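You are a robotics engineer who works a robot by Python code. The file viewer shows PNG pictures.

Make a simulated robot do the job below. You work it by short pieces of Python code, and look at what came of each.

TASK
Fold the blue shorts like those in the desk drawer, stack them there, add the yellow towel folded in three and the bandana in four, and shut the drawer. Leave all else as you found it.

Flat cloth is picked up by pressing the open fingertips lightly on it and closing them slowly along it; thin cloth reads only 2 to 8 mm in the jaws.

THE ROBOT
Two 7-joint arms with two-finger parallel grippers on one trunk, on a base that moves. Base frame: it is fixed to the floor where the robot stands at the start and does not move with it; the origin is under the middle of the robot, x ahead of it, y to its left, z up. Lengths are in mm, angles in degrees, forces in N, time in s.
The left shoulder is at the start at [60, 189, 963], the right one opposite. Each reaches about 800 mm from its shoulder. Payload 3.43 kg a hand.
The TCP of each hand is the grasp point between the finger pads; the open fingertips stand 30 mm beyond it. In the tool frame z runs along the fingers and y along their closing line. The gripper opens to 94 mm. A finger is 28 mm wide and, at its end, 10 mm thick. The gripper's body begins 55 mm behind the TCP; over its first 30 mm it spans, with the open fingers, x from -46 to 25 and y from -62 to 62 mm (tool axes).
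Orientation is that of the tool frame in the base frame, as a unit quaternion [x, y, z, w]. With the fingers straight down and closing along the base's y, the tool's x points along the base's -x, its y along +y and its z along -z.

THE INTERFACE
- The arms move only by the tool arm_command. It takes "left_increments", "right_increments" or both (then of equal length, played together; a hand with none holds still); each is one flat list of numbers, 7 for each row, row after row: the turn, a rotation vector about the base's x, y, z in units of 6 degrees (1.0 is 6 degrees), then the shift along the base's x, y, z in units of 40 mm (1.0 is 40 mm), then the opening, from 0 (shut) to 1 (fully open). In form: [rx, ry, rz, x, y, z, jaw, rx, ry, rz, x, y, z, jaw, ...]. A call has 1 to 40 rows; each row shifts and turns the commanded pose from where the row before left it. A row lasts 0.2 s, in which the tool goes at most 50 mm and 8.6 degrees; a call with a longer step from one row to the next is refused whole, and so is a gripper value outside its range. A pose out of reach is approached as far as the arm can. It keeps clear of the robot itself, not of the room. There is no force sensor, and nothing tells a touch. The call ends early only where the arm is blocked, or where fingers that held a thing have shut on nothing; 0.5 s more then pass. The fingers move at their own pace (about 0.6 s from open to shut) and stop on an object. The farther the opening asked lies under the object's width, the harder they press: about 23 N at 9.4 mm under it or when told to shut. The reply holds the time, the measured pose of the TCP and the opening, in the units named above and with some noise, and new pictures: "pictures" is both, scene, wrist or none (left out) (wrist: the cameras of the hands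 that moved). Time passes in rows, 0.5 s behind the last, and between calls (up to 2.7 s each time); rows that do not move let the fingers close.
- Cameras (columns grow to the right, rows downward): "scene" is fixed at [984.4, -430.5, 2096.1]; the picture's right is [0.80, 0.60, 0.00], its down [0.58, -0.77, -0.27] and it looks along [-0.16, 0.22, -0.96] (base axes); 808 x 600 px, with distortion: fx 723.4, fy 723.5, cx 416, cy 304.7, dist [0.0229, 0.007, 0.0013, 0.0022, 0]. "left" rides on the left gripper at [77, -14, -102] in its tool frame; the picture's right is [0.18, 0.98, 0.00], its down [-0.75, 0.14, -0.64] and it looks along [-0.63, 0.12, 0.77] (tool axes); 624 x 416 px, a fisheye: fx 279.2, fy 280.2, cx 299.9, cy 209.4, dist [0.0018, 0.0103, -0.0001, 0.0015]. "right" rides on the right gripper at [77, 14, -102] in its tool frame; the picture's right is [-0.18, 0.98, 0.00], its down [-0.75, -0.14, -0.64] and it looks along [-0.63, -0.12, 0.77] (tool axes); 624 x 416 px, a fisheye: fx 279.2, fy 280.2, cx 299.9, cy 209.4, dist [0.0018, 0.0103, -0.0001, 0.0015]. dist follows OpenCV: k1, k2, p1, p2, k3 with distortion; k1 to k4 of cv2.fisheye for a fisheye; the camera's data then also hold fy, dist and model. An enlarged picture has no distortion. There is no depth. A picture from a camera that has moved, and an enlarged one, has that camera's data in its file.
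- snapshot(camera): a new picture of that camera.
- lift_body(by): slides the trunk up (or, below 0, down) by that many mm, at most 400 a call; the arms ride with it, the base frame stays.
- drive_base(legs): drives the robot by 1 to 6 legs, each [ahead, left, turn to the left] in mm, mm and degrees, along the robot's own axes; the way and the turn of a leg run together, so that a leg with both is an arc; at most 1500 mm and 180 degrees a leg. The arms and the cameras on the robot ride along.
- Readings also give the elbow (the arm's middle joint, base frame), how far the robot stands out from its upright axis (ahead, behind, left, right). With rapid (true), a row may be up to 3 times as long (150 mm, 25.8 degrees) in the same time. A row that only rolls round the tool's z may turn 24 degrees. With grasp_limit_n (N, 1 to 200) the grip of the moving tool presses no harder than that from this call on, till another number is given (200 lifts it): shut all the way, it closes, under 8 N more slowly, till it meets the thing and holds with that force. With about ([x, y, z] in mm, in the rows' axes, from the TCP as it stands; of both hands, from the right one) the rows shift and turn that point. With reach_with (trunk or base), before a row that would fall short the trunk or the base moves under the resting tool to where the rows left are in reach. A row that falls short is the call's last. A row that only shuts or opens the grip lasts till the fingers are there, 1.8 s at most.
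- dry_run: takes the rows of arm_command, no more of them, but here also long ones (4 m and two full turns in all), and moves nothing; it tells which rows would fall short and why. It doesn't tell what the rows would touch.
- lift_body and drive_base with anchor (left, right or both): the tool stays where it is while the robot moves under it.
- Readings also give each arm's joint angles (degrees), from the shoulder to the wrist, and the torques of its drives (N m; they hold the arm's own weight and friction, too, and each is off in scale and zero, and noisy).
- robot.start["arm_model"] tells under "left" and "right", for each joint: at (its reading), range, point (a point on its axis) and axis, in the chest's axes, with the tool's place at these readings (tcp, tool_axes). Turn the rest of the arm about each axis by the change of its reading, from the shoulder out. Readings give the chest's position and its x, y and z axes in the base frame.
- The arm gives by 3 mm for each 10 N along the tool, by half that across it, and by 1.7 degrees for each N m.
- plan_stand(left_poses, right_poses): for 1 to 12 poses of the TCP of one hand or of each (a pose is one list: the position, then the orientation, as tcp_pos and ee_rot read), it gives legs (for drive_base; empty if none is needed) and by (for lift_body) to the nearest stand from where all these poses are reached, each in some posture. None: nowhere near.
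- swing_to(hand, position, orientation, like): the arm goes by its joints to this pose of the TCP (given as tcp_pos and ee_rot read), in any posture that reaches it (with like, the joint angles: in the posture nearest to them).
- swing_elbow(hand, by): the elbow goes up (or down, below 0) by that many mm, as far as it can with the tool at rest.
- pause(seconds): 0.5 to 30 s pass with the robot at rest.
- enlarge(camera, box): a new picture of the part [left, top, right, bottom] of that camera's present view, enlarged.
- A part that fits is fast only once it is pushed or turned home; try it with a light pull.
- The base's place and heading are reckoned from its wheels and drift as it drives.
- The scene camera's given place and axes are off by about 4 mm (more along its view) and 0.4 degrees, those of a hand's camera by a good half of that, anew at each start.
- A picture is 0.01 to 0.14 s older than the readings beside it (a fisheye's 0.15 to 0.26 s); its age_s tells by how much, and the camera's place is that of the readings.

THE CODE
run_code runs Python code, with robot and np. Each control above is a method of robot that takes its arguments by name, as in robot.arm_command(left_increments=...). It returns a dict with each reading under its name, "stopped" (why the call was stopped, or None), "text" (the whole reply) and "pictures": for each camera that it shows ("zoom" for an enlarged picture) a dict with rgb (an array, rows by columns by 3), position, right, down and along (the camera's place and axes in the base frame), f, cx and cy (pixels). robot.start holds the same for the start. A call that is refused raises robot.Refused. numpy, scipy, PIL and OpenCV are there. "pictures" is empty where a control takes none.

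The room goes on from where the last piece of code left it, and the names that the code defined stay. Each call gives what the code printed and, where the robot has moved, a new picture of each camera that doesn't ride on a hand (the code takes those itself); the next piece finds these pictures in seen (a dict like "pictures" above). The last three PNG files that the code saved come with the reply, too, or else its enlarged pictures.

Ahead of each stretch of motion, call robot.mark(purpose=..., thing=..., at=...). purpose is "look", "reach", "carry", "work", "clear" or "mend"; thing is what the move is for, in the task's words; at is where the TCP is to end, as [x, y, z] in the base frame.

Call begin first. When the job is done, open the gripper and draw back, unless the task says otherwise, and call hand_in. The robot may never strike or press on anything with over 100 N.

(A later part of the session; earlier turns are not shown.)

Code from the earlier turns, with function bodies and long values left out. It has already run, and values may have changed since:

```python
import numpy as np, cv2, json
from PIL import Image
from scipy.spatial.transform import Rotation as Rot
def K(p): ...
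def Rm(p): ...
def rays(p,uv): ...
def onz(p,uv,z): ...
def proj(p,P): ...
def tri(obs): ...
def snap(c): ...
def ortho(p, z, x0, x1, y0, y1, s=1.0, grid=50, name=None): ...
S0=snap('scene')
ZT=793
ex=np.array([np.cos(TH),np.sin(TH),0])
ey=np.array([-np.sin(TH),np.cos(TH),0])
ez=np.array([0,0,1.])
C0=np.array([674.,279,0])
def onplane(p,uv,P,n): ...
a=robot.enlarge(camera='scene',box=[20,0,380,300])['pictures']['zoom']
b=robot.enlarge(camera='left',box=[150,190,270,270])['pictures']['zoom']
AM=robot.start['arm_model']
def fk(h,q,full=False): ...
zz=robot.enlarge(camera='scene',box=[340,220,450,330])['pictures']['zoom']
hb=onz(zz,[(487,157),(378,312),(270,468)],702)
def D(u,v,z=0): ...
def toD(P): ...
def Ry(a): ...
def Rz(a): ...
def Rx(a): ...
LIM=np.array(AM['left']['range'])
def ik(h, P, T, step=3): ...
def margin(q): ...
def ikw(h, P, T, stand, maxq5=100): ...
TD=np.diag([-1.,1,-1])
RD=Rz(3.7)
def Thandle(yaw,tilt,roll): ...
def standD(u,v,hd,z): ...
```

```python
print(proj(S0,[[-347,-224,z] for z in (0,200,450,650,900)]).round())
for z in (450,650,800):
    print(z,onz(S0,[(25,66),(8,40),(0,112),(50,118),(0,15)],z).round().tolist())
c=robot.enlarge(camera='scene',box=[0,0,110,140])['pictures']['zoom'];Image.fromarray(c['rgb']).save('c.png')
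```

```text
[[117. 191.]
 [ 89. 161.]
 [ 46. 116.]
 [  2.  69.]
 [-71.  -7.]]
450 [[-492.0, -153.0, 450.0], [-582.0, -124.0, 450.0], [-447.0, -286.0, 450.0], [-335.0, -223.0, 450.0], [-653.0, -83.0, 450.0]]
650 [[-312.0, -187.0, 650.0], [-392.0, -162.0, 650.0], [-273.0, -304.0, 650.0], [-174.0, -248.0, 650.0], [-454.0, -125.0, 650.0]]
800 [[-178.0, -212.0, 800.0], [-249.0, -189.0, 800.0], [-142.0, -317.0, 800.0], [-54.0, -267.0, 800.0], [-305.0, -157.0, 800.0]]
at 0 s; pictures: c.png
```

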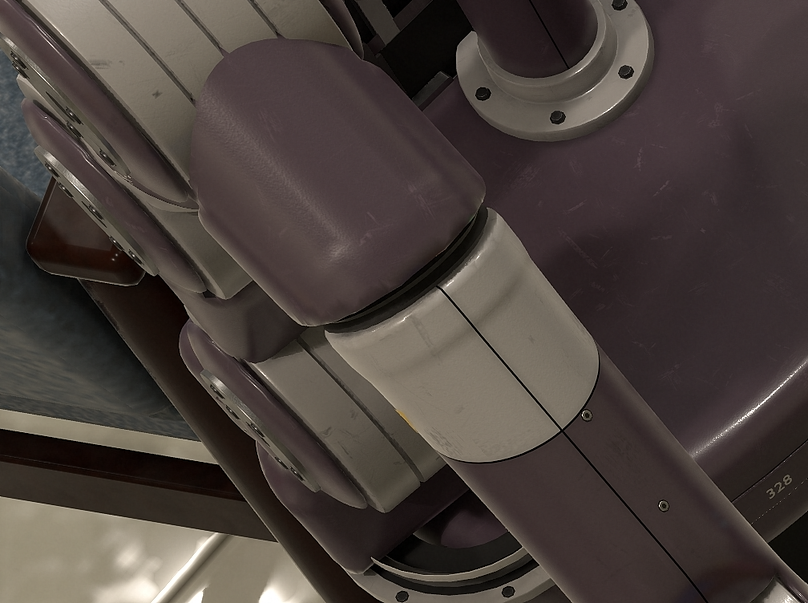

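```python
from scipy.spatial.transform import Slerp
ST=dict(robot.start); CMD={}; JAW={'left':1.0,'right':1.0}
def upd(r,sync=False):
    global ST
    ST={k:v for k,v in r.items() if k!='pictures'}
    if sync:
        for h in ('left','right'): CMD[h]=(np.array(r[h+'_tcp_pos'],float),Rot.from_quat(r[h+'_ee_rot']).as_matrix())
    return r
upd(robot.start,True)
def cur(h): return np.array(ST[h+'_tcp_pos'],float),Rot.from_quat(ST[h+'_ee_rot']).as_matrix()
def rep():
    for h in ('left','right'):
        P,T=cur(h); e=P-CMD[h][0]; a=np.degrees(Rot.from_matrix(T@CMD[h][1].T).magnitude())
        print(h,'uvz',toD(P).round(1).tolist(),'err',e.round(1).tolist(),round(a,1),'w',ST[h+'_grip_width'],'q',np.round(ST[h+'_joint angles']).astype(int).tolist(),'tq',ST[h+'_joint torques'])
    b=ST['robot x, y, heading']
    print('t',ST['time'],'base uv',toD([b[0],b[1],0])[:2].round().tolist(),'hd',round(b[2]-3.7,1),'chest z',ST['chest position'][2],'stopped',ST['stopped'])
def rows_from(h,poses):
    P,T=CMD[h]; out=[]
    for (P2,T2,j) in poses:
        rv=np.degrees(Rot.from_matrix(T2@T.T).as_rotvec())/6
        out+=list(rv)+list((np.array(P2)-P)/40)+[float(np.clip(j,0,1))]; P,T=np.array(P2),T2
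    return [float(x) for x in out]
def interp(A,B,n):
    sl=Slerp([0,1],Rot.from_matrix([A[1],B[1]]))
    return [(A[0]+(B[0]-A[0])*k/n,sl(k/n).as_matrix(),A[2]+(B[2]-A[2])*k/n) for k in range(1,n+1)]
def plan(segs):
    # segs: list of dict(left=(P,T,jaw), right=..., v=mm/row, w=deg/row, n=min rows); None entries keep
    hands=[h for h in ('left','right') if any(h in s for s in segs)]
    st={h:(CMD[h][0],CMD[h][1],JAW[h]) for h in hands}; out={h:[] for h in hands}
    for s in segs:
        n=s.get('n',1); tg={}
        for h in hands:
            t=s.get(h,(None,None,None)); t=tuple(st[h][i] if t[i] is None else t[i] for i in range(3)); t=(np.array(t[0],float),t[1],t[2]); tg[h]=t
            n=max(n,int(np.ceil(np.linalg.norm(t[0]-st[h][0])/s.get('v',42)-1e-6)),int(np.ceil(np.degrees(Rot.from_matrix(t[1]@st[h][1].T).magnitude())/s.get('w',8)-1e-6)))
        for h in hands: out[h]+=interp(st[h],tg[h],n); st[h]=tg[h]
    return out
def dry(pl):
    if isinstance(pl,list): pl=plan(pl)
    n=len(next(iter(pl.values()))); k=int(np.ceil(n/40))
    r=robot.dry_run(**{h+'_increments':rows_from(h,(p[k-1::k]+([p[-1]] if n%k else []))[-40:]) for h,p in pl.items()})
    print('DRY',n,'rows:',r['text'][:700])
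def go(pl,pics='none',**kw):
    if isinstance(pl,list): pl=plan(pl)
    n=len(next(iter(pl.values())))
    for i in range(0,n,40):
        a={h+'_increments':rows_from(h,p[i:i+40]) for h,p in pl.items()}
        r=robot.arm_command(pictures=pics if i+40>=n else 'none',**a,**kw); upd(r)
        for h,p in pl.items(): e=p[i:i+40][-1]; CMD[h]=(np.array(e[0]),e[1]); JAW[h]=e[2]
        if r['stopped']:
            print('STOPPED',r['text'][:900]); upd(r,True); break
    return r
def drive_to(pts,**kw):
    b=list(ST['robot x, y, heading']); legs=[]
    for (u,v,hd) in pts:
        P=D(u,v); d=Rz(b[2]).T@np.array([P[0]-b[0],P[1]-b[1],0]); dt=3.7+hd-b[2]
        if abs(dt)>1e-3:
            a=np.radians(dt); A=np.array([[np.sin(a),-(1-np.cos(a))],[1-np.cos(a),np.sin(a)]])/a; d=np.linalg.solve(A,d[:2])
        legs.append([float(d[0]),float(d[1]),float(dt)]); b=[P[0],P[1],3.7+hd]
    r=robot.drive_base(legs=legs,**kw); upd(r,True)
    if r['stopped']: print('STOPPED',r['text'][:600])
    return r
def lift_to(z,**kw):
    r=robot.lift_body(by=float(z-ST['chest position'][2]),**kw); upd(r,True); return r
def save(p,name,s=2,flip=False):
    im=Image.fromarray(p['rgb']); 
    if flip: im=im.rotate(180)
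    im.resize((int(im.width*s),int(im.height*s)),Image.LANCZOS).save(name)
TH0=Thandle(0,22,90)
robot.mark(purpose='reach',thing='desk drawer handle',at=D(-33,-378,703).tolist())
drive_to([(-660,-790,0)]); rep()
pre=D(-33,-378,703)-TH0[:,2]*100
sg=[dict(left=(pre,TH0,0.6))]
dry(sg)
```

```text
left uvz [-262.5, -681.6, 929.0] err [0.0, 0.0, 0.0] 0.0 w 94.1 q [-13, 10, 5, 110, 0, 55, 13] tq [-0.39, -7.94, -6.72, -4.9, 0.11, -0.01, -0.08]
right uvz [-316.0, -1014.1, 848.3] err [0.0, 0.0, 0.0] 0.0 w 94.1 q [6, 6, 15, 124, 0, 35, -6] tq [-0.11, -11.3, -9.13, -2.96, -0.12, -0.06, -0.04]
t 3.3 base uv [-659.0, -795.0] hd -0.5 chest z 962.5 stopped None
DRY 14 rows: left hand would fall short: row 10, 11, 12, 13, 14 (row 10: joint 2, 5 at its end (1 is at the shoulder); short by 26.0 mm and 7.0 degrees; another posture of the arm reaches the last pose; with reach_with the robot looks for a place from which the rows are in reach)
at 3 s; pictures: scene
```

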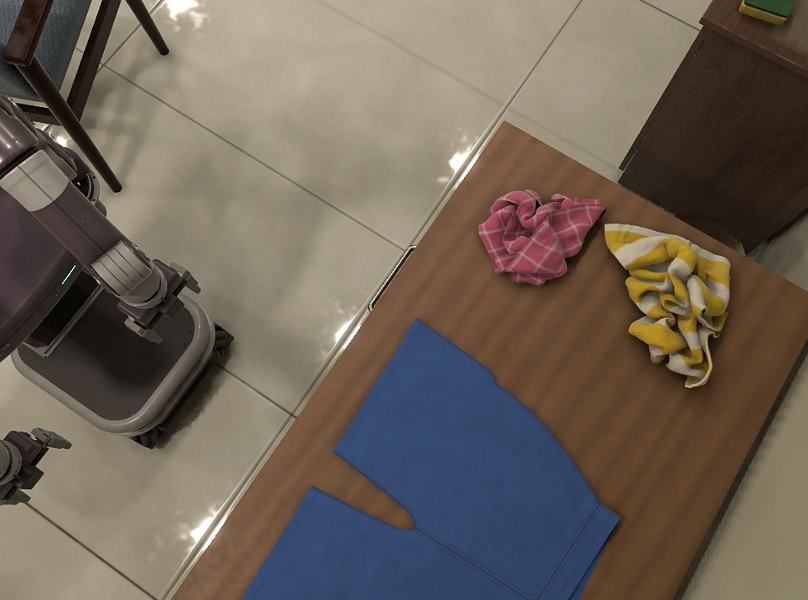

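```python
def stand_now():
    c=ST['chest position']; return [c[0],c[1],ST['robot x, y, heading'][2],c[2]]
def fkw(h,q):
    P,T=fk(h,q); A=np.array(ST['chest axes']).T
    U,_,V=np.linalg.svd(A@T); return A@P+np.array(ST['chest position']),U@V
def iknear(h,P,T,q0=None,stand=None,maxq5=164,wm=1.0):
    st=stand or stand_now(); Rb=Rz(st[2]); o=np.array([st[0],st[1],st[3]])
    S=[q for q in ik(h,Rb.T@(np.array(P)-o),Rb.T@T,2) if abs(q[4])<=maxq5]
    if not S: return None
    q0=np.array(ST[h+'_joint angles'] if q0 is None else q0)
    return min(S,key=lambda q:np.linalg.norm(q-q0)-wm*min(margin(q),20))
def jpath(h,P,T,jaw,q1=None,v=42,w=8):
    q0=np.array(ST[h+'_joint angles'],float)
    if q1 is None: q1=iknear(h,P,T)
    P0,T0=fkw(h,q0);P1,T1=fkw(h,q1)
    e0=CMD[h][0]-P0;e1=np.array(P)-P1; r0=Rot.from_matrix(CMD[h][1]@T0.T).as_rotvec(); r1=Rot.from_matrix(T@T1.T).as_rotvec()
    for n in range(2,60):
        out=[];ok=True;pp,tt=CMD[h]
        for k in range(1,n+1):
            s=k/n;p,t=fkw(h,q0+(q1-q0)*s);p=p+e0*(1-s)+e1*s;t=Rot.from_rotvec(r0*(1-s)+r1*s).as_matrix()@t
            if np.linalg.norm(p-pp)>v or np.degrees(Rot.from_matrix(t@tt.T).magnitude())>w: ok=False;break
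            out.append((p,t,JAW[h]+(jaw-JAW[h])*s));pp,tt=p,t
        if ok: return out
q1=iknear('left',pre,TH0,maxq5=100);print(q1.round())
pl={'left':jpath('left',pre,TH0,0.6,q1)}
print(np.array([toD(p[0]) for p in pl['left']]).round())
dry(pl)
```

```text
[ 39.  42.  37.  88. -42. -59. -81.]
[[-233. -660.  912.]
 [-205. -638.  896.]
 [-181. -614.  881.]
 [-159. -589.  866.]
 [-140. -565.  852.]
 [-124. -541.  838.]
 [-111. -518.  825.]
 [-102. -496.  812.]
 [ -95. -475.  800.]
 [ -91. -456.  789.]
 [ -90. -438.  778.]
 [ -92. -423.  768.]
 [ -97. -409.  759.]
 [-104. -397.  752.]
 [-114. -387.  745.]
 [-126. -378.  740.]]
DRY 16 rows: every row is in reach
at 3 s; pictures: scene
```

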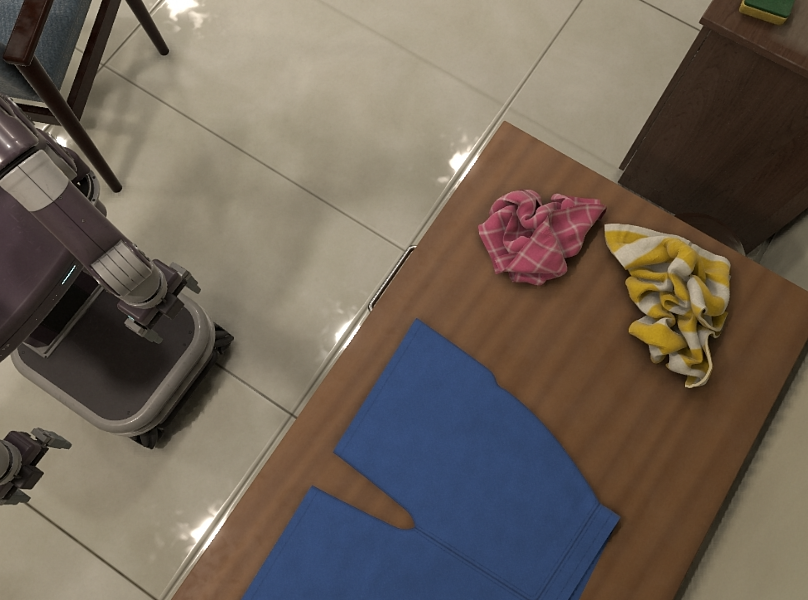

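```python
n=len(pl['left'])
pl={'left':[(p-ex*38*np.sin(np.pi*(k+1)/n),t,j) for k,(p,t,j) in enumerate(pl['left'])]}
dry(pl)
go(pl);rep()
L1=snap('left')
im=L1['rgb'].copy()
for P in [D(-27,-305,702),D(-27,-378,702),D(-27,-450,702),D(0,-378,793),D(15,-378,636)]:
    cv2.circle(im,tuple(int(round(x)) for x in proj(L1,P)),2,(255,0,0),-1)
Image.fromarray(im).resize((1248,832),Image.LANCZOS).save('left.png')
```

```text
DRY 16 rows: every row is in reach
left uvz [-126.1, -378.9, 741.3] err [-0.3, -0.9, 0.8] 0.3 w 55.9 q [39, 22, 79, 53, -50, -49, -68] tq [0.17, -12.3, -8.91, -3.31, 0.37, -1.09, -0.08]
right uvz [-316.0, -1014.3, 848.3] err [0.0, -0.2, 0.0] 0.0 w 94.1 q [6, 6, 15, 124, 0, 35, -6] tq [-0.8, -12.05, -9.27, -2.78, -0.15, -0.05, -0.08]
t 7.4 base uv [-659.0, -795.0] hd -0.5 chest z 962.5 stopped None
at 7 s; pictures: scene, left.png
```

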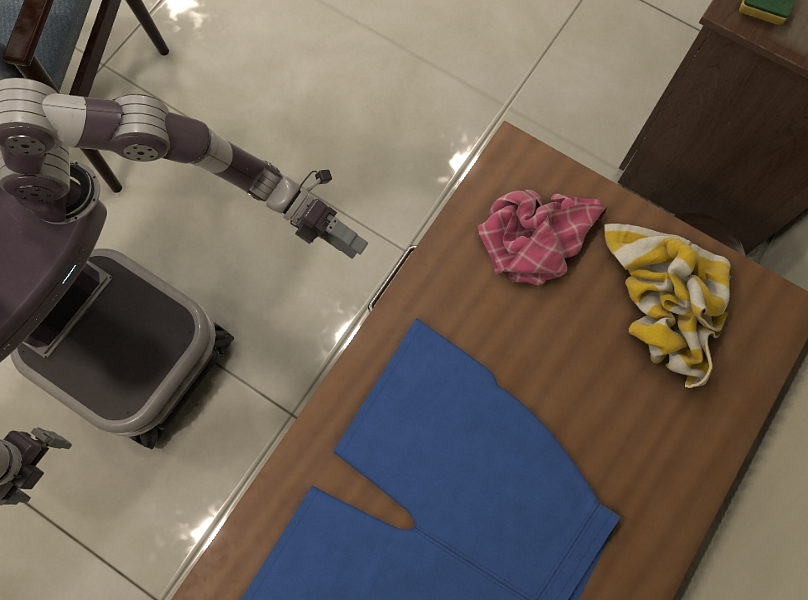

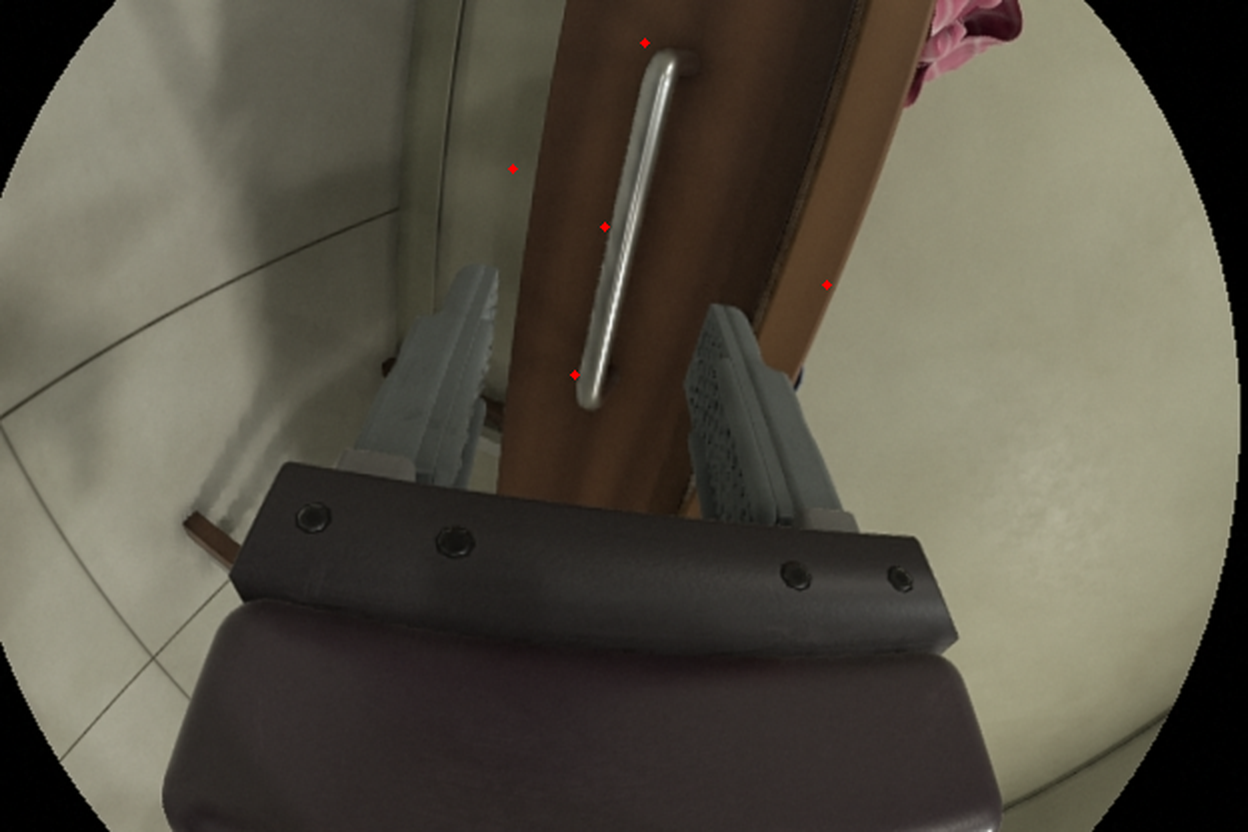

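```python
for a_,b_ in (((487,157),(660/2,66/2)),((270,468),(590/2,396/2))):
    X,e=tri([(zz,a_),(L1,b_)]); print(toD(X).round(1),e)
# bar length from the hand camera alone (145 mm)
for u in (-35,-27,-20):
    A=toD(onplane(L1,[(660/2,66/2),(590/2,396/2)],D(u,0),ex)[0]) if False else [toD(onplane(L1,uv,D(u,0),ex)).round(1).tolist() for uv in [(660/2,66/2),(590/2,396/2),(900/2,118/2),(810/2,352/2),(565/2,5/2),(500/2,480/2)]]
    print(u,A)
z1=robot.enlarge(camera='scene',box=[280,160,400,280])['pictures']['zoom']
im=z1['rgb'].copy(); P,T=cur('left')
for y in (-28,28,-38,38):
  for x in (-10,10):
    cv2.circle(im,tuple(int(round(x)) for x in proj(z1,P+T@np.array([x,y,30]))),2,(255,0,0),-1)
cv2.circle(im,tuple(int(round(x)) for x in proj(z1,L1['position'])),3,(0,255,0),-1)
Image.fromarray(im).save('a.png')
```

```text
[ -25.8 -310.   710.2] [2.2, 2.2]
[ -27.1 -454.3  712.9] [3.4, 3.4]
-35 [[-35.0, -311.7, 712.1], [-35.0, -452.4, 714.4], [-35.0, -302.9, 791.6], [-35.0, -393.6, 793.3], [-35.0, -296.5, 673.7], [-35.0, -530.5, 674.5]]
-27 [[-27.0, -312.1, 709.9], [-27.0, -458.6, 712.2], [-27.0, -302.9, 792.7], [-27.0, -397.4, 794.4], [-27.0, -296.2, 669.8], [-27.0, -540.0, 670.7]]
-20 [[-20.0, -312.4, 707.9], [-20.0, -464.1, 710.3], [-20.0, -302.9, 793.6], [-20.0, -400.7, 795.4], [-20.0, -296.0, 666.4], [-20.0, -548.3, 667.3]]
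at 7 s; pictures: a.png
```

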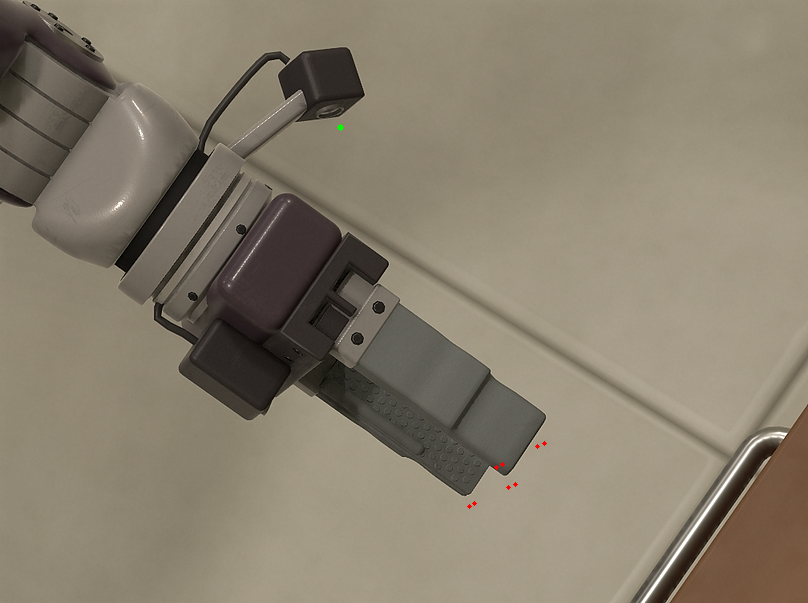

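```python
G=D(-23,-380,710)-TH0[:,2]*12
robot.mark(purpose='reach',thing='desk drawer handle',at=G.tolist())
go([dict(left=(G-TH0[:,2]*25,TH0,0.42),v=35),dict(left=(G,TH0,0.42),v=13)]);rep()
L2=snap('left');save(L2,'left.png')
z1=robot.enlarge(camera='scene',box=[320,200,440,320])['pictures']['zoom'];save(z1,'a.png',1)
```

```text
left uvz [-34.5, -380.8, 714.7] err [-0.4, -0.8, 0.2] 0.1 w 39.8 q [31, 44, 64, 38, -47, -41, -64] tq [-0.09, -14.8, -9.05, -4.26, 0.46, -1.06, -0.14]
right uvz [-316.2, -1014.3, 848.4] err [-0.2, -0.2, 0.1] 0.0 w 94.1 q [6, 6, 15, 124, 0, 35, -6] tq [-0.87, -11.4, -8.91, -2.75, -0.15, -0.05, -0.08]
t 9.0 base uv [-659.0, -795.0] hd -0.5 chest z 962.5 stopped None
at 9 s; pictures: scene, left.png, a.png
```

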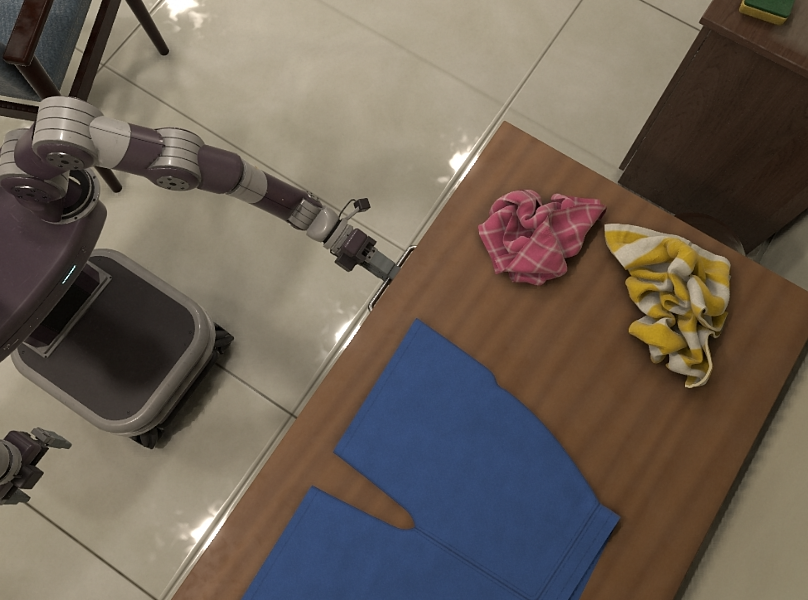

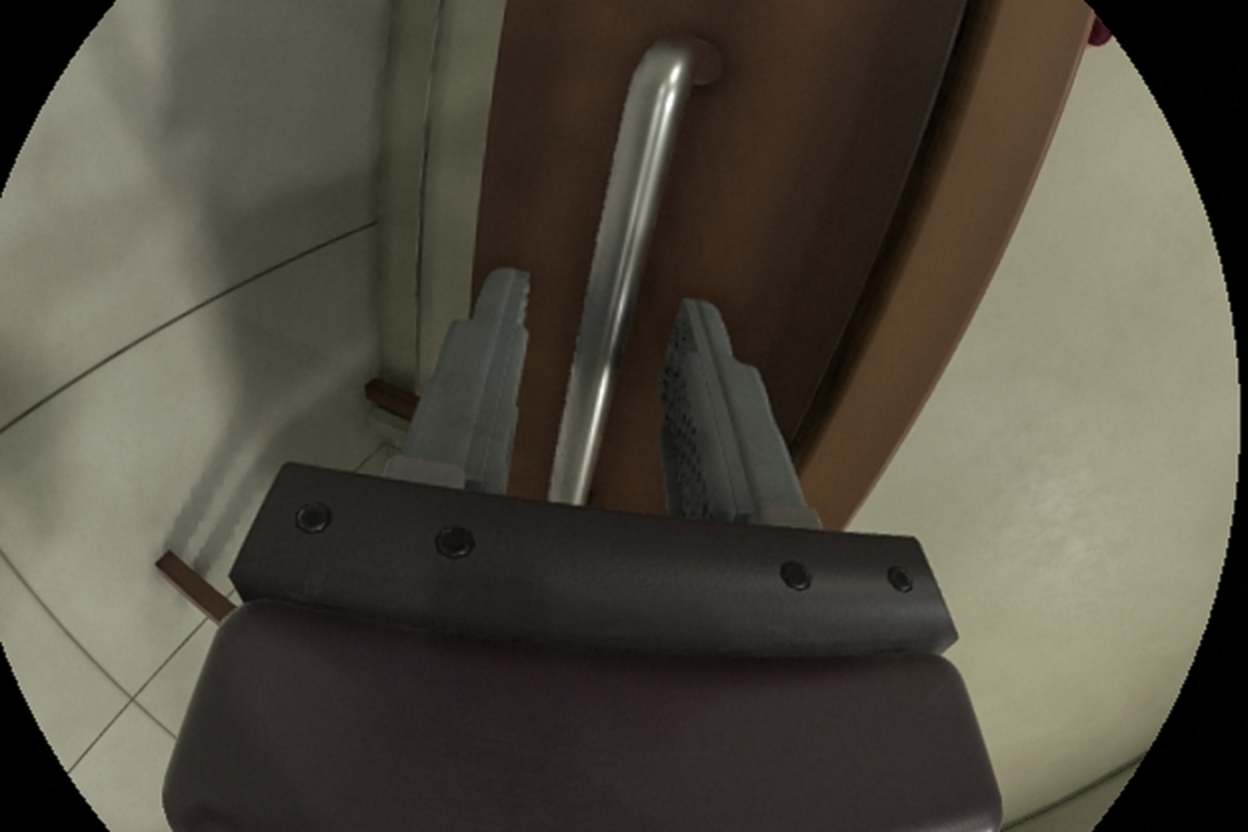

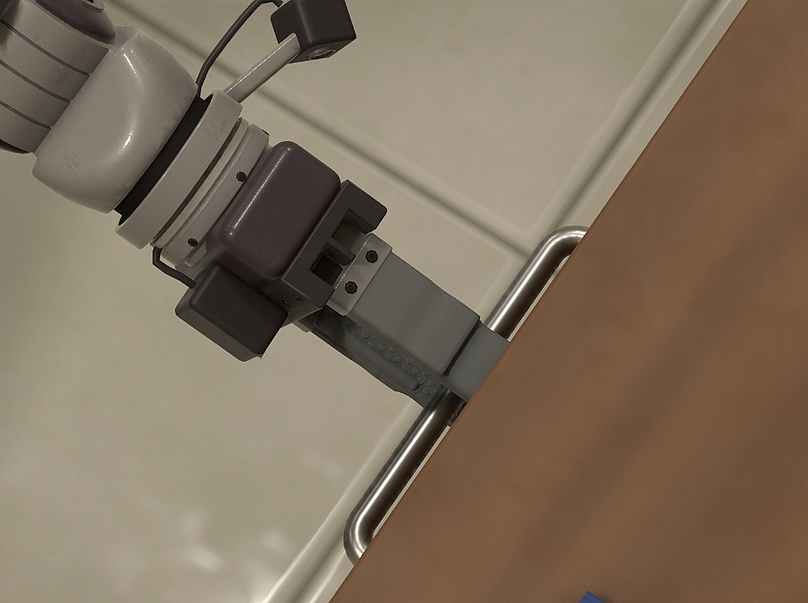

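```python
G2=G+TH0[:,2]*4
go([dict(left=(G2,TH0,0.3)),dict(left=(G2,TH0,0.0))]);rep()
sg=[dict(left=(G2-ex*12,None,0),v=6),dict(left=(G2-ex*40,None,0),v=14),dict(left=(G2-ex*270,None,0),v=26),dict(left=(G2-ex*300,None,0),v=15)]
dry(sg)
if 6<ST['left_grip_width']<16:
    robot.mark(purpose='work',thing='desk drawer',at=(G2-ex*300).tolist())
    go(sg);rep()
```

```text
left uvz [-32.6, -381.0, 714.1] err [-2.1, -1.1, 1.1] 0.1 w 11.7 q [31, 45, 63, 37, -47, -40, -63] tq [-0.19, -14.26, -8.7, -4.25, 0.26, -0.8, -0.2]
right uvz [-316.2, -1014.5, 848.3] err [-0.2, -0.4, 0.0] 0.0 w 94.1 q [6, 6, 15, 124, 0, 35, -6] tq [-0.89, -11.54, -9.32, -2.77, -0.13, -0.02, 0.0]
t 9.7 base uv [-659.0, -795.0] hd -0.5 chest z 962.6 stopped None
DRY 15 rows: every row is in reach
left uvz [-327.9, -376.9, 717.2] err [2.3, 3.2, 4.2] 0.9 w 11.7 q [72, 15, 84, 79, -72, -68, -87] tq [-0.44, -2.76, 1.04, 3.61, -1.59, 2.28, -0.35]
right uvz [-316.1, -1014.1, 848.2] err [-0.1, 0.0, -0.1] 0.0 w 94.1 q [6, 4, 18, 122, 0, 36, -6] tq [-0.94, -12.44, -9.41, -2.64, -0.13, -0.13, -0.03]
t 13.1 base uv [-659.0, -795.0] hd -0.5 chest z 964.5 stopped None
at 13 s; pictures: scene
```

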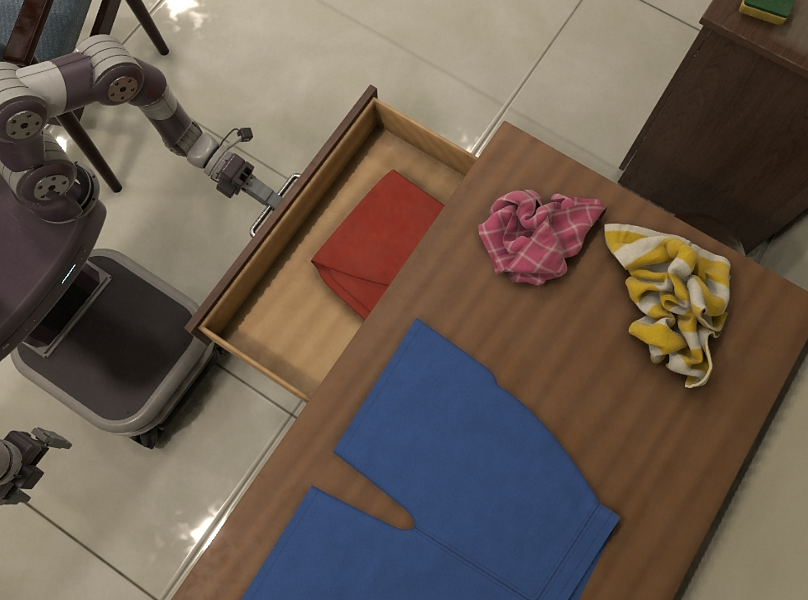

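```python
P=CMD['left'][0]+np.array([0,2.5,3.5])
sg=[dict(left=(P-ex*15,None,0),v=15),dict(left=(P-ex*90,None,0),v=15)]
dry(sg)
robot.mark(purpose='work',thing='desk drawer',at=(P-ex*90).tolist())
go(sg);rep()
z1=robot.enlarge(camera='scene',box=[230,110,490,350])['pictures']['zoom'];save(z1,'a.png',1.5)
```

```text
DRY 7 rows: every row is in reach
left uvz [-418.6, -375.0, 718.4] err [1.5, 2.6, 1.9] 0.8 w 12.0 q [94, 14, 83, 83, -93, -69, -90] tq [0.07, -5.55, -1.28, 2.43, -1.73, 0.81, -0.32]
right uvz [-316.3, -1013.5, 848.4] err [-0.3, 0.6, 0.1] 0.0 w 94.1 q [6, 4, 18, 122, 0, 36, -6] tq [-0.87, -12.34, -9.35, -2.51, -0.2, -0.16, -0.08]
t 14.9 base uv [-659.0, -795.0] hd -0.5 chest z 964.3 stopped None
at 15 s; pictures: scene, a.png
```

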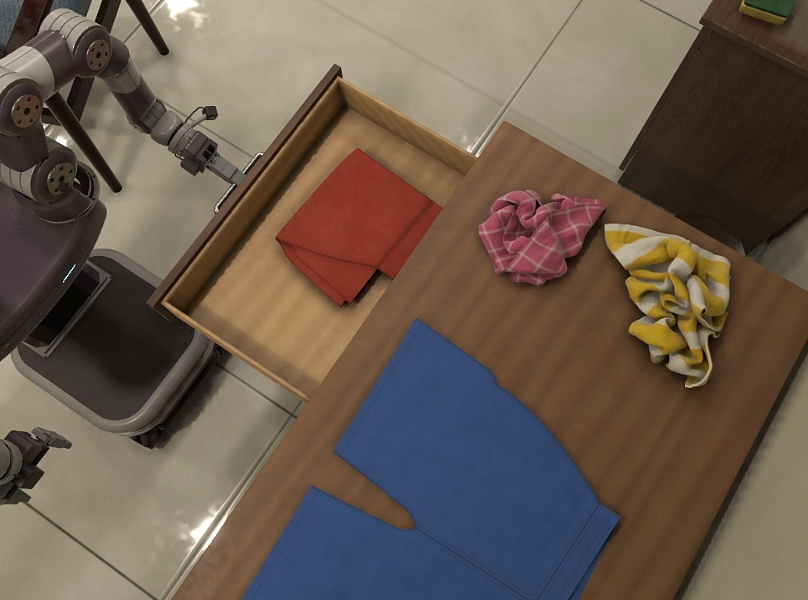

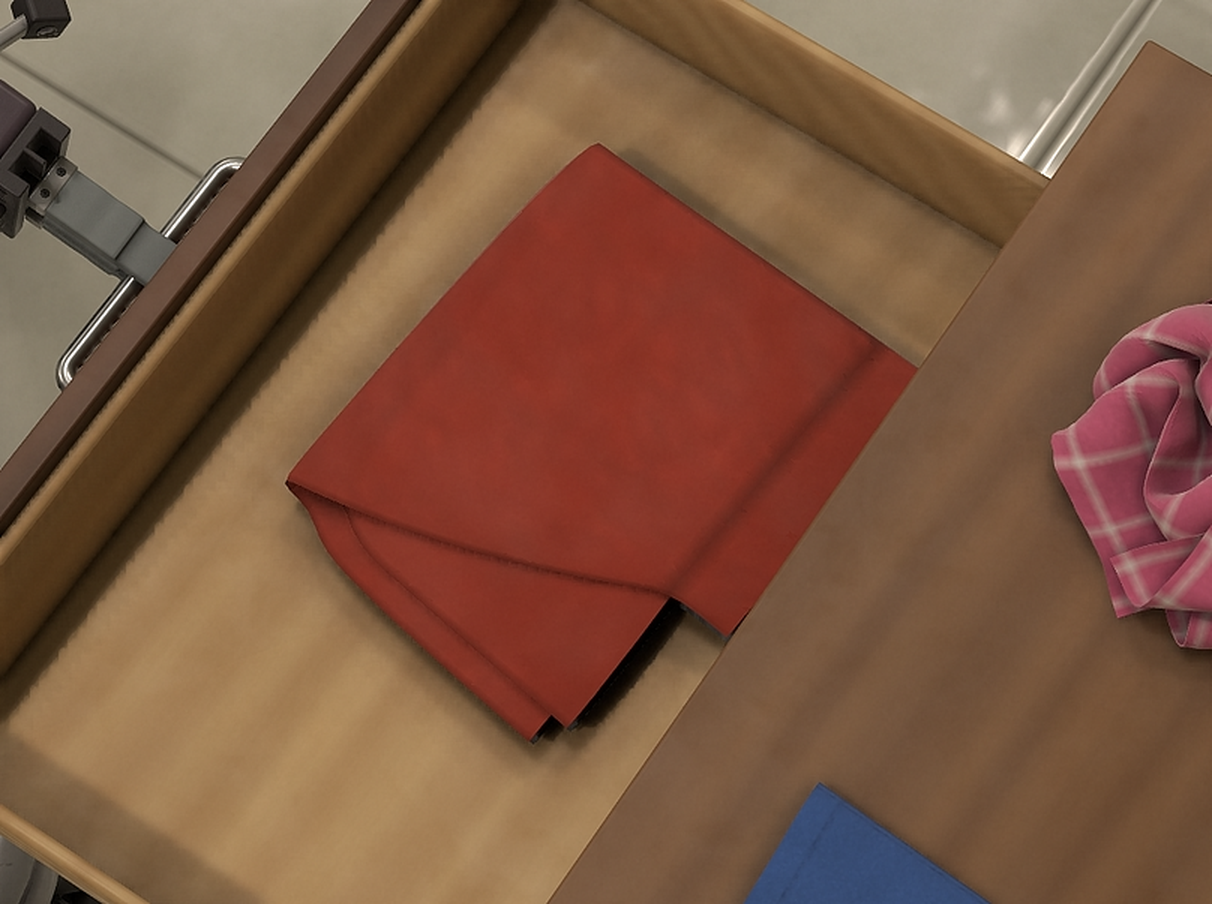

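```python
def orthoD(p,z,u0,u1,v0,v1,s=1.0,grid=50,name=None,marks=(),gain=1.0):
    us=np.arange(u1,u0,-1/s); vs=np.arange(v1,v0,-1/s)
    U,V=np.meshgrid(us,vs,indexing='ij')
    P=C0+U.reshape(-1,1)*ex+V.reshape(-1,1)*ey+ez*z
    uv=proj(p,P).reshape(U.shape+(2,)).astype(np.float32)
    im=np.ascontiguousarray(cv2.remap(p['rgb'],uv[...,0],uv[...,1],cv2.INTER_CUBIC))
    if gain!=1: im=np.clip(im*gain,0,255).astype(np.uint8)
    raw=im.copy()
    if grid:
        ov=im.copy(); gu=np.arange(np.ceil(u0/grid)*grid,u1,grid); gv=np.arange(np.ceil(v0/grid)*grid,v1,grid)
        for x in gu: r=int(round((u1-x)*s)); cv2.line(ov,(0,r),(im.shape[1],r),(255,255,255),1)
        for y in gv: c=int(round((v1-y)*s)); cv2.line(ov,(c,0),(c,im.shape[0]),(255,255,255),1)
        im=cv2.addWeighted(ov,0.18,im,0.82,0)
        for x in gu: cv2.putText(im,str(int(x)),(2,int(round((u1-x)*s))+4),0,0.42,(0,255,255),1,cv2.LINE_AA)
        for y in gv: cv2.putText(im,str(int(y)),(int(round((v1-y)*s))-16,12),0,0.42,(0,255,255),1,cv2.LINE_AA)
    for m in marks: cv2.circle(im,(int(round((v1-m[1])*s)),int(round((u1-m[0])*s))),3,(0,255,0),-1)
    if name: Image.fromarray(im).save(name)
    return raw
def zoomD(u0,u1,v0,v1,z=793):
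    uv=proj(S0,[D(u,v,z) for u in (u0,u1) for v in (v0,v1)])
    l,t=np.clip(uv.min(0),0,[807,599]); r,b_=np.clip(uv.max(0),0,[807,599])
    return robot.enlarge(camera='scene',box=[int(l),int(t),int(r),int(b_)])['pictures']['zoom']
S1=snap('scene'); ZD=z1
orthoD(z1,680,-420,20,-600,-20,s=2,name='o.png',gain=1.3)
z2=robot.enlarge(camera='scene',box=[320,190,450,315])['pictures']['zoom']
Image.fromarray(np.clip(z2['rgb']*1.6,0,255).astype(np.uint8)).save('a.png')
orthoD(S1,ZT,-450,720,-1120,30,s=1,name='b.png')
L3=snap('left')
```

```text
at 15 s; pictures: o.png, a.png, b.png
```

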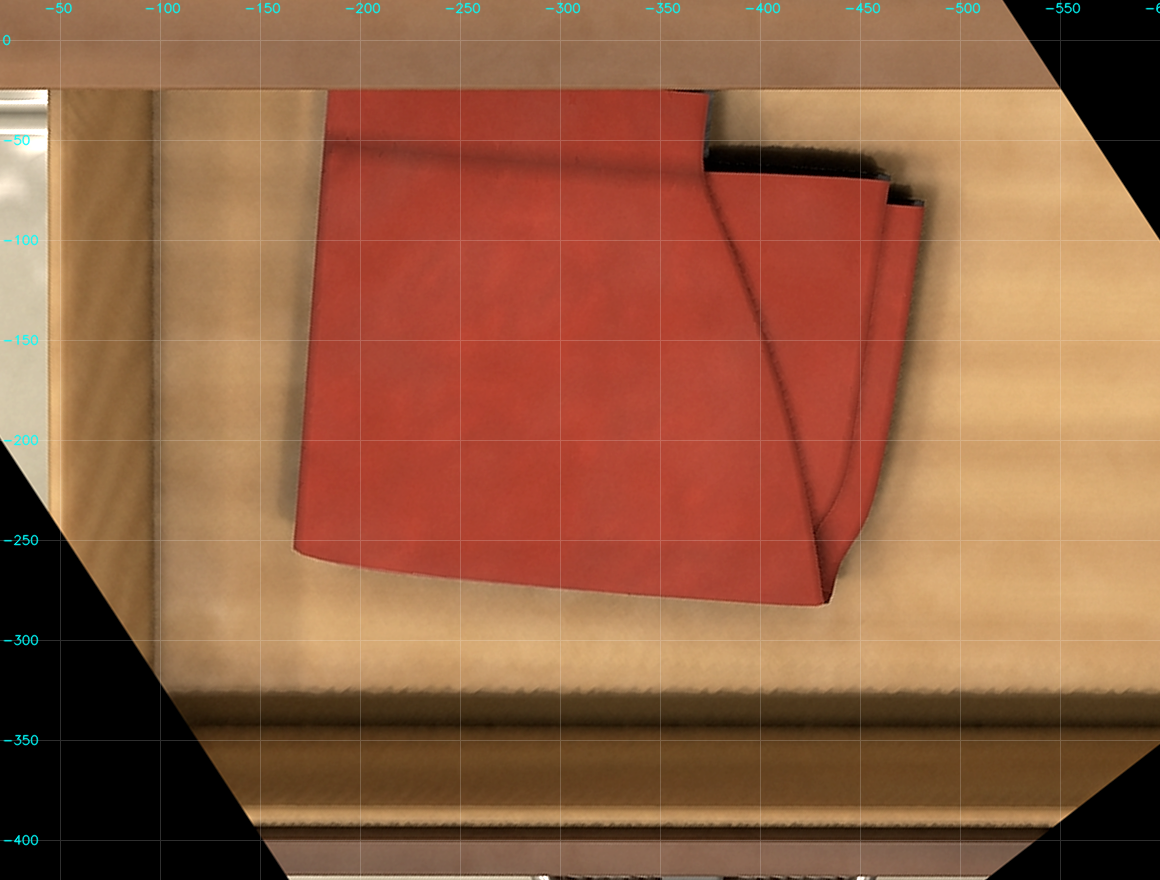

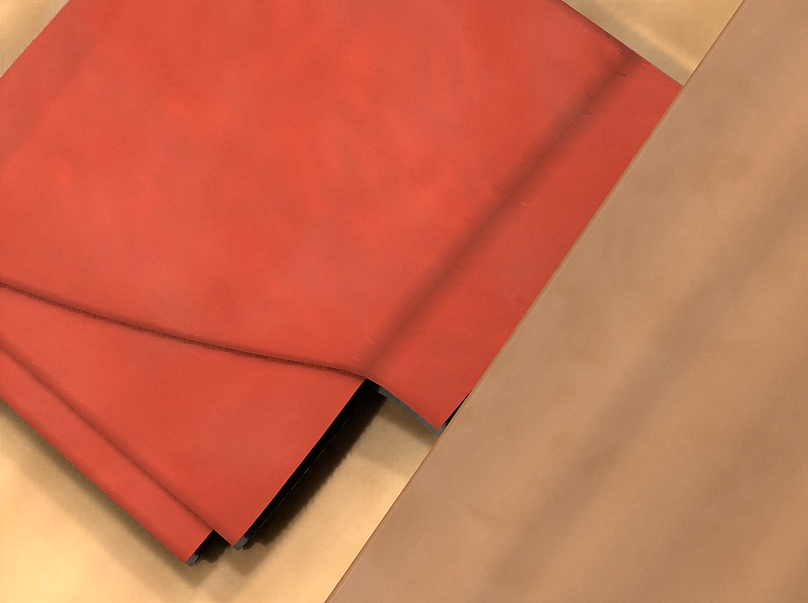

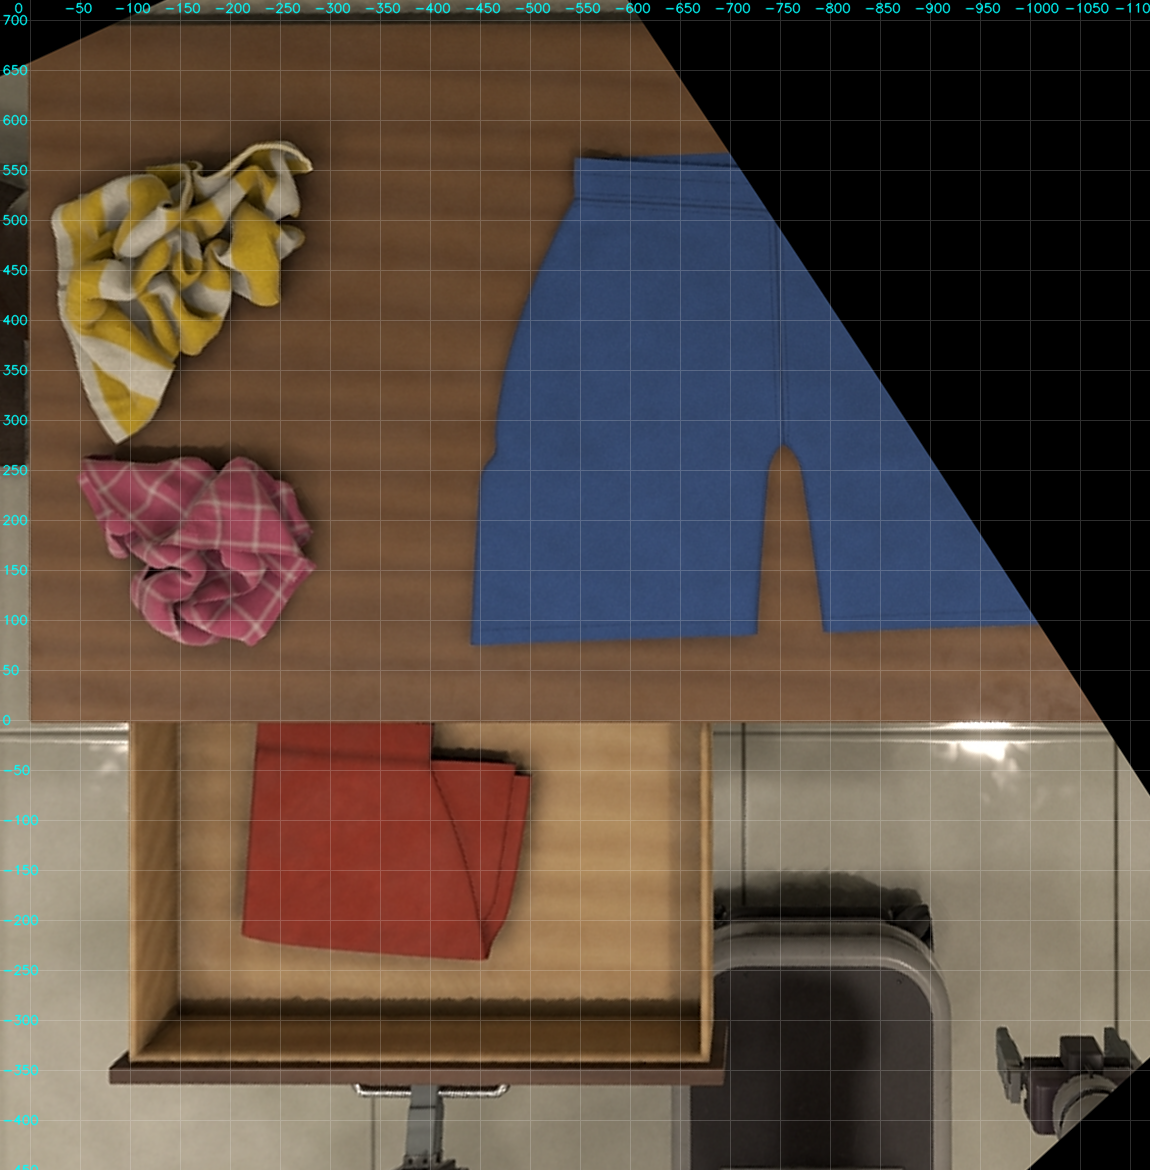

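```python
R1=snap('right');save(R1,'right.png',2,True)
save(L3,'left.png')
# drawer geometry
for z in (750,760,770):
    print(z,'front panel top corners',toD(onz(S1,[(336,65),(342,69),(147,303),(155,309)],z)).round().tolist(),'box rim',toD(onz(S1,[(339,79),(163,304),(475,158),(309,402)],z)).round().tolist())
for z in (650,660,670,680):
    print(z,'floor corner',toD(onz(S1,[(347,108)],z)).round().tolist(), 'left floor edge',toD(onz(ZD,[(1000/1.5,247/1.5)],z)).round().tolist())
for z in (150,180,210): print(z,'column',toD(onz(S1,[(109,276),(45,356),(97,290),(44,346)],z)).round().tolist())
```

```text
750 front panel top corners [[-378.0, -59.0, 750.0], [-362.0, -60.0, 750.0], [-382.0, -692.0, 750.0], [-361.0, -692.0, 750.0]] box rim [[-353.0, -83.0, 750.0], [-355.0, -676.0, 750.0], [-15.0, -82.0, 750.0], [-8.0, -676.0, 750.0]]
760 front panel top corners [[-373.0, -64.0, 760.0], [-357.0, -65.0, 760.0], [-377.0, -692.0, 760.0], [-357.0, -693.0, 760.0]] box rim [[-349.0, -88.0, 760.0], [-350.0, -677.0, 760.0], [-13.0, -87.0, 760.0], [-6.0, -677.0, 760.0]]
770 front panel top corners [[-369.0, -69.0, 770.0], [-353.0, -70.0, 770.0], [-372.0, -692.0, 770.0], [-352.0, -693.0, 770.0]] box rim [[-344.0, -93.0, 770.0], [-345.0, -677.0, 770.0], [-10.0, -92.0, 770.0], [-4.0, -677.0, 770.0]]
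650 floor corner [-342.0, -87.0, 650.0] left floor edge [-32.0, -82.0, 650.0]
660 floor corner [-338.0, -91.0, 660.0] left floor edge [-30.0, -87.0, 660.0]
670 floor corner [-333.0, -95.0, 670.0] left floor edge [-28.0, -91.0, 670.0]
680 floor corner [-329.0, -100.0, 680.0] left floor edge [-26.0, -96.0, 680.0]
150 column [[-809.0, -672.0, 150.0], [-806.0, -944.0, 150.0], [-810.0, -722.0, 150.0], [-827.0, -924.0, 150.0]]
180 column [[-792.0, -673.0, 180.0], [-790.0, -941.0, 180.0], [-794.0, -722.0, 180.0], [-810.0, -921.0, 180.0]]
210 column [[-776.0, -673.0, 210.0], [-773.0, -937.0, 210.0], [-777.0, -722.0, 210.0], [-793.0, -918.0, 210.0]]
at 15 s; pictures: right.png, left.png
```

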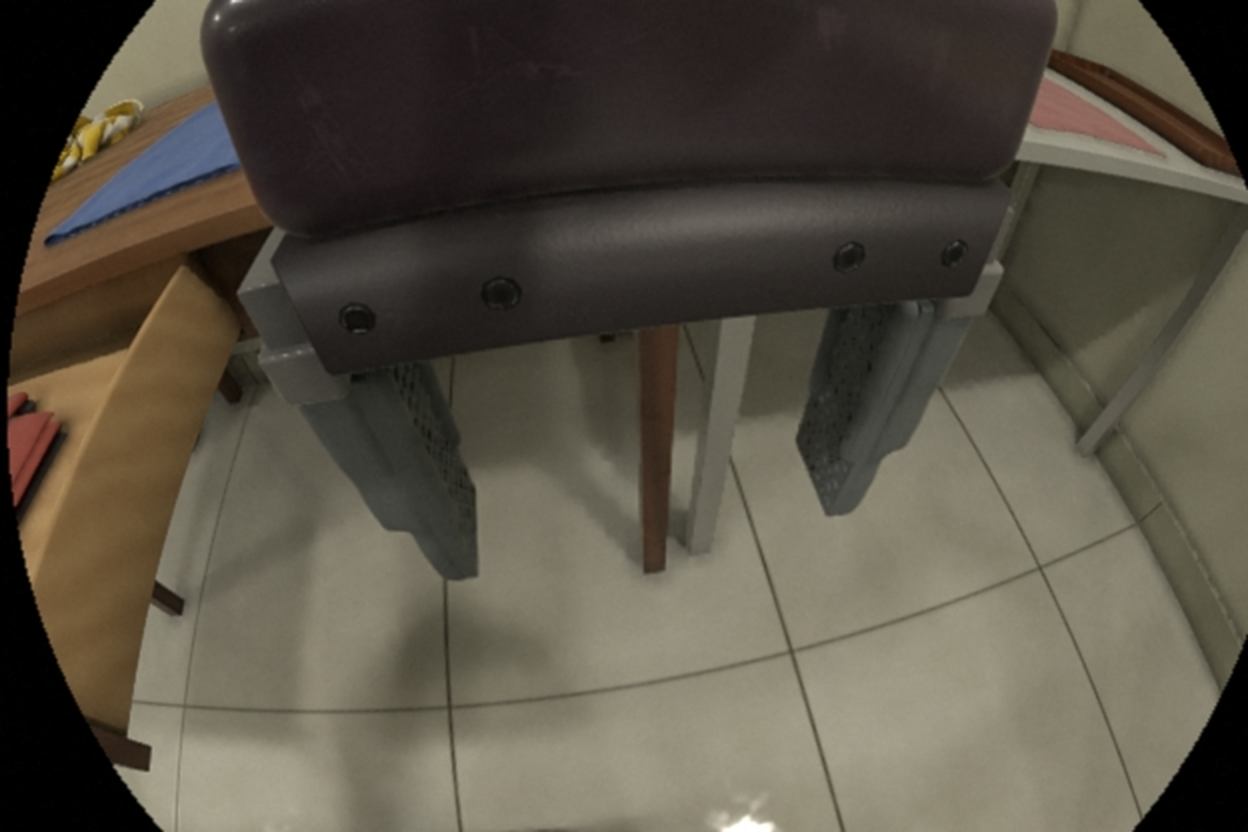

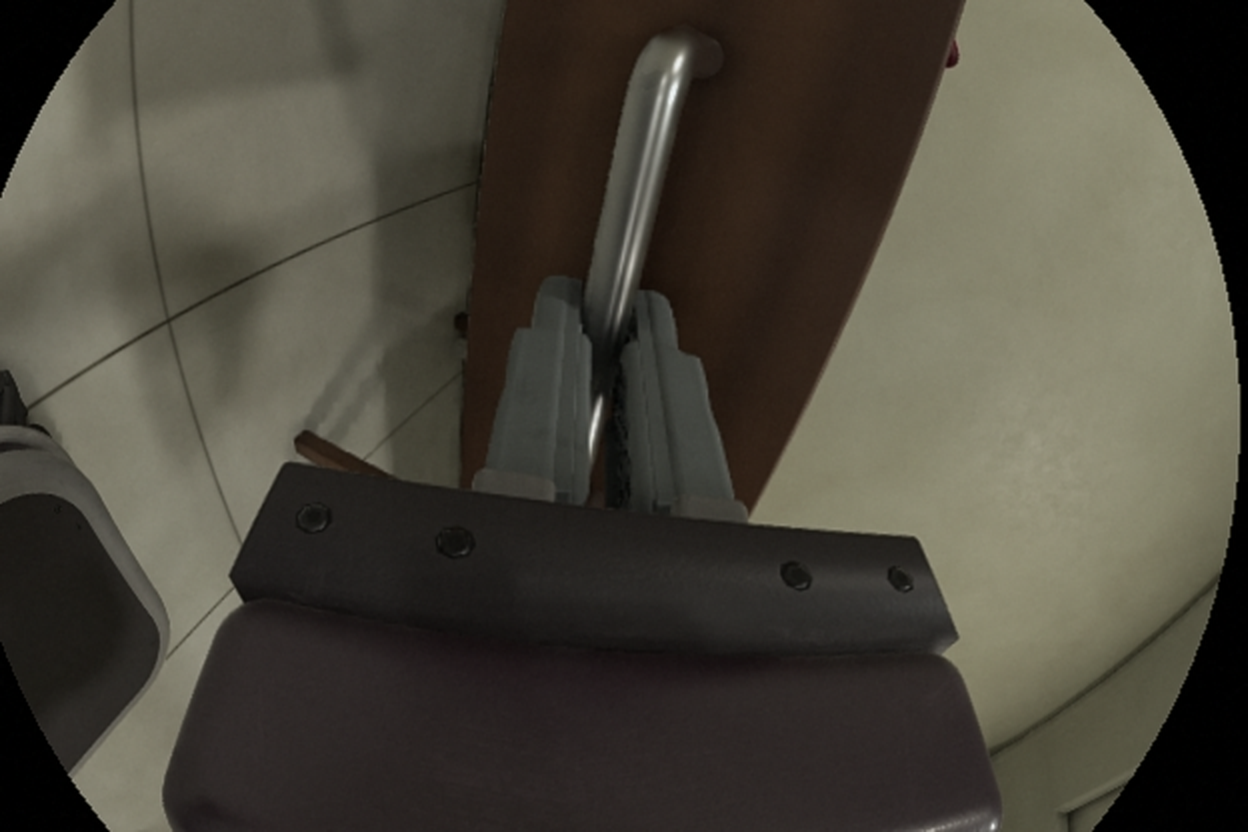

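```python
def fl(x,y,s=2): return ((624*s-1-x+0.5)/s-0.5,(416*s-1-y+0.5)/s-0.5)
for a_,b_ in (((533,741),(61,424)),((568,727),(52,413)),((727,636),(26,394))):
    X,e=tri([(ZD,(a_[0]/1.5,a_[1]/1.5)),(R1,fl(*b_))]); print(toD(X).round(1),e)
X,e=tri([(S1,(416.5,318.5)),(R1,fl(46,241))]); print('blue hem corner',toD(X).round(1),e)
print('box rear top',toD(onplane(R1,fl(185,266),D(0,-680),ey)).round(),'rear bottom',toD(onplane(R1,fl(238,322),D(0,-680),ey)).round())
print('leg',toD(onz(R1,[fl(643,573),fl(666,572),fl(690,553),fl(710,552)],0)).round().tolist())
print('leg left',toD(onz(R1,[fl(180,615),fl(184,602)],0)).round().tolist())
print('other table',toD(onz(R1,[fl(1020,140),fl(1240,180)],770)).round().tolist())
def Tt(yaw=0,tilt=0,lean=0,flip=0):
    # fingers down; yaw of closing line; tilt about closing line (fingers toward +u at yaw 0); lean about the u axis (fingers toward +v)
    return RD@Rx(lean)@Rz(yaw)@Ry(-tilt)@TD@Rz(flip)
print(Tt(0,30).round(2))
for ru,rv,cz in [(-200,-760,1150),(-170,-760,1150),(-170,-700,1150),(-200,-700,1100)]:
    st=standD(ru,rv,0,cz); print(ru,rv,cz)
    for h,u,vs,tl in [('right',540,(-915,-745,-570),(25,35,45)),('left',540,(-915,-745,-570),(35,45)),('left',120,(-1050,-760,-470),(0,-15)),('right',120,(-1050,-760,-470),(0,))]:
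        for t in tl:
            print('  ',h,u,t,[ (lambda q:None if q is None else int(margin(q)))(ikw(h,D(u,v,823),Tt(0,t),st,164)) for v in vs])
```

```text
[ -81.6 -480.2  680.3] [0.6, 0.6]
[ -69.5 -464.   687.1] [1.6, 1.6]
[ -25.8 -375.1  687.2] [0.7, 0.7]
blue hem corner [  77.9 -442.7  801.1] [1.1, 1.1]
box rear top [ -10. -680.  758.] rear bottom [  16. -680.  670.]
leg [[0.0, -1070.0, 0.0], [-6.0, -1111.0, 0.0], [23.0, -1163.0, 0.0], [17.0, -1200.0, -0.0]]
leg left [[6.0, -49.0, 0.0], [37.0, -54.0, 0.0]]
other table [[61.0, -1517.0, 770.0], [102.0, -2264.0, 770.0]]
[[-0.86 -0.06  0.5 ]
 [-0.06  1.    0.03]
 [-0.5   0.   -0.87]]
-200 -760 1150
   right 540 25 [None, None, None]
   right 540 35 [22, None, None]
   right 540 45 [35, None, None]
   left 540 35 [None, None, 23]
   left 540 45 [None, 16, 34]
   left 120 0 [4, 46, 43]
   left 120 -15 [None, 29, 34]
   right 120 0 [43, 46, 4]
-170 -760 1150
   right 540 25 [22, None, None]
   right 540 35 [36, 15, None]
   right 540 45 [44, 32, None]
   left 540 35 [None, 28, 36]
   left 540 45 [None, 34, 46]
   left 120 0 [10, 45, 39]
   left 120 -15 [None, 35, 37]
   right 120 0 [39, 45, 10]
-170 -700 1150
   right 540 25 [23, None, None]
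   right 540 35 [36, 29, None]
   right 540 45 [45, 38, None]
   left 540 35 [None, None, 38]
   left 540 45 [None, 24, 41]
   left 120 0 [None, 46, 37]
   left 120 -15 [None, 30, 40]
   right 120 0 [44, 43, 22]
-200 -700 1100
   right 540 25 [None, None, None]
   right 540 35 [29, 18, None]
   right 540 45 [40, 35, None]
   left 540 35 [None, None, 28]
   left 540 45 [None, None, 35]
   left 120 0 [None, 37, 34]
   left 120 -15 [None, 21, 31]
   right 120 0 [39, 39, 16]
at 15 s; pictures: none, as the robot has not moved
```

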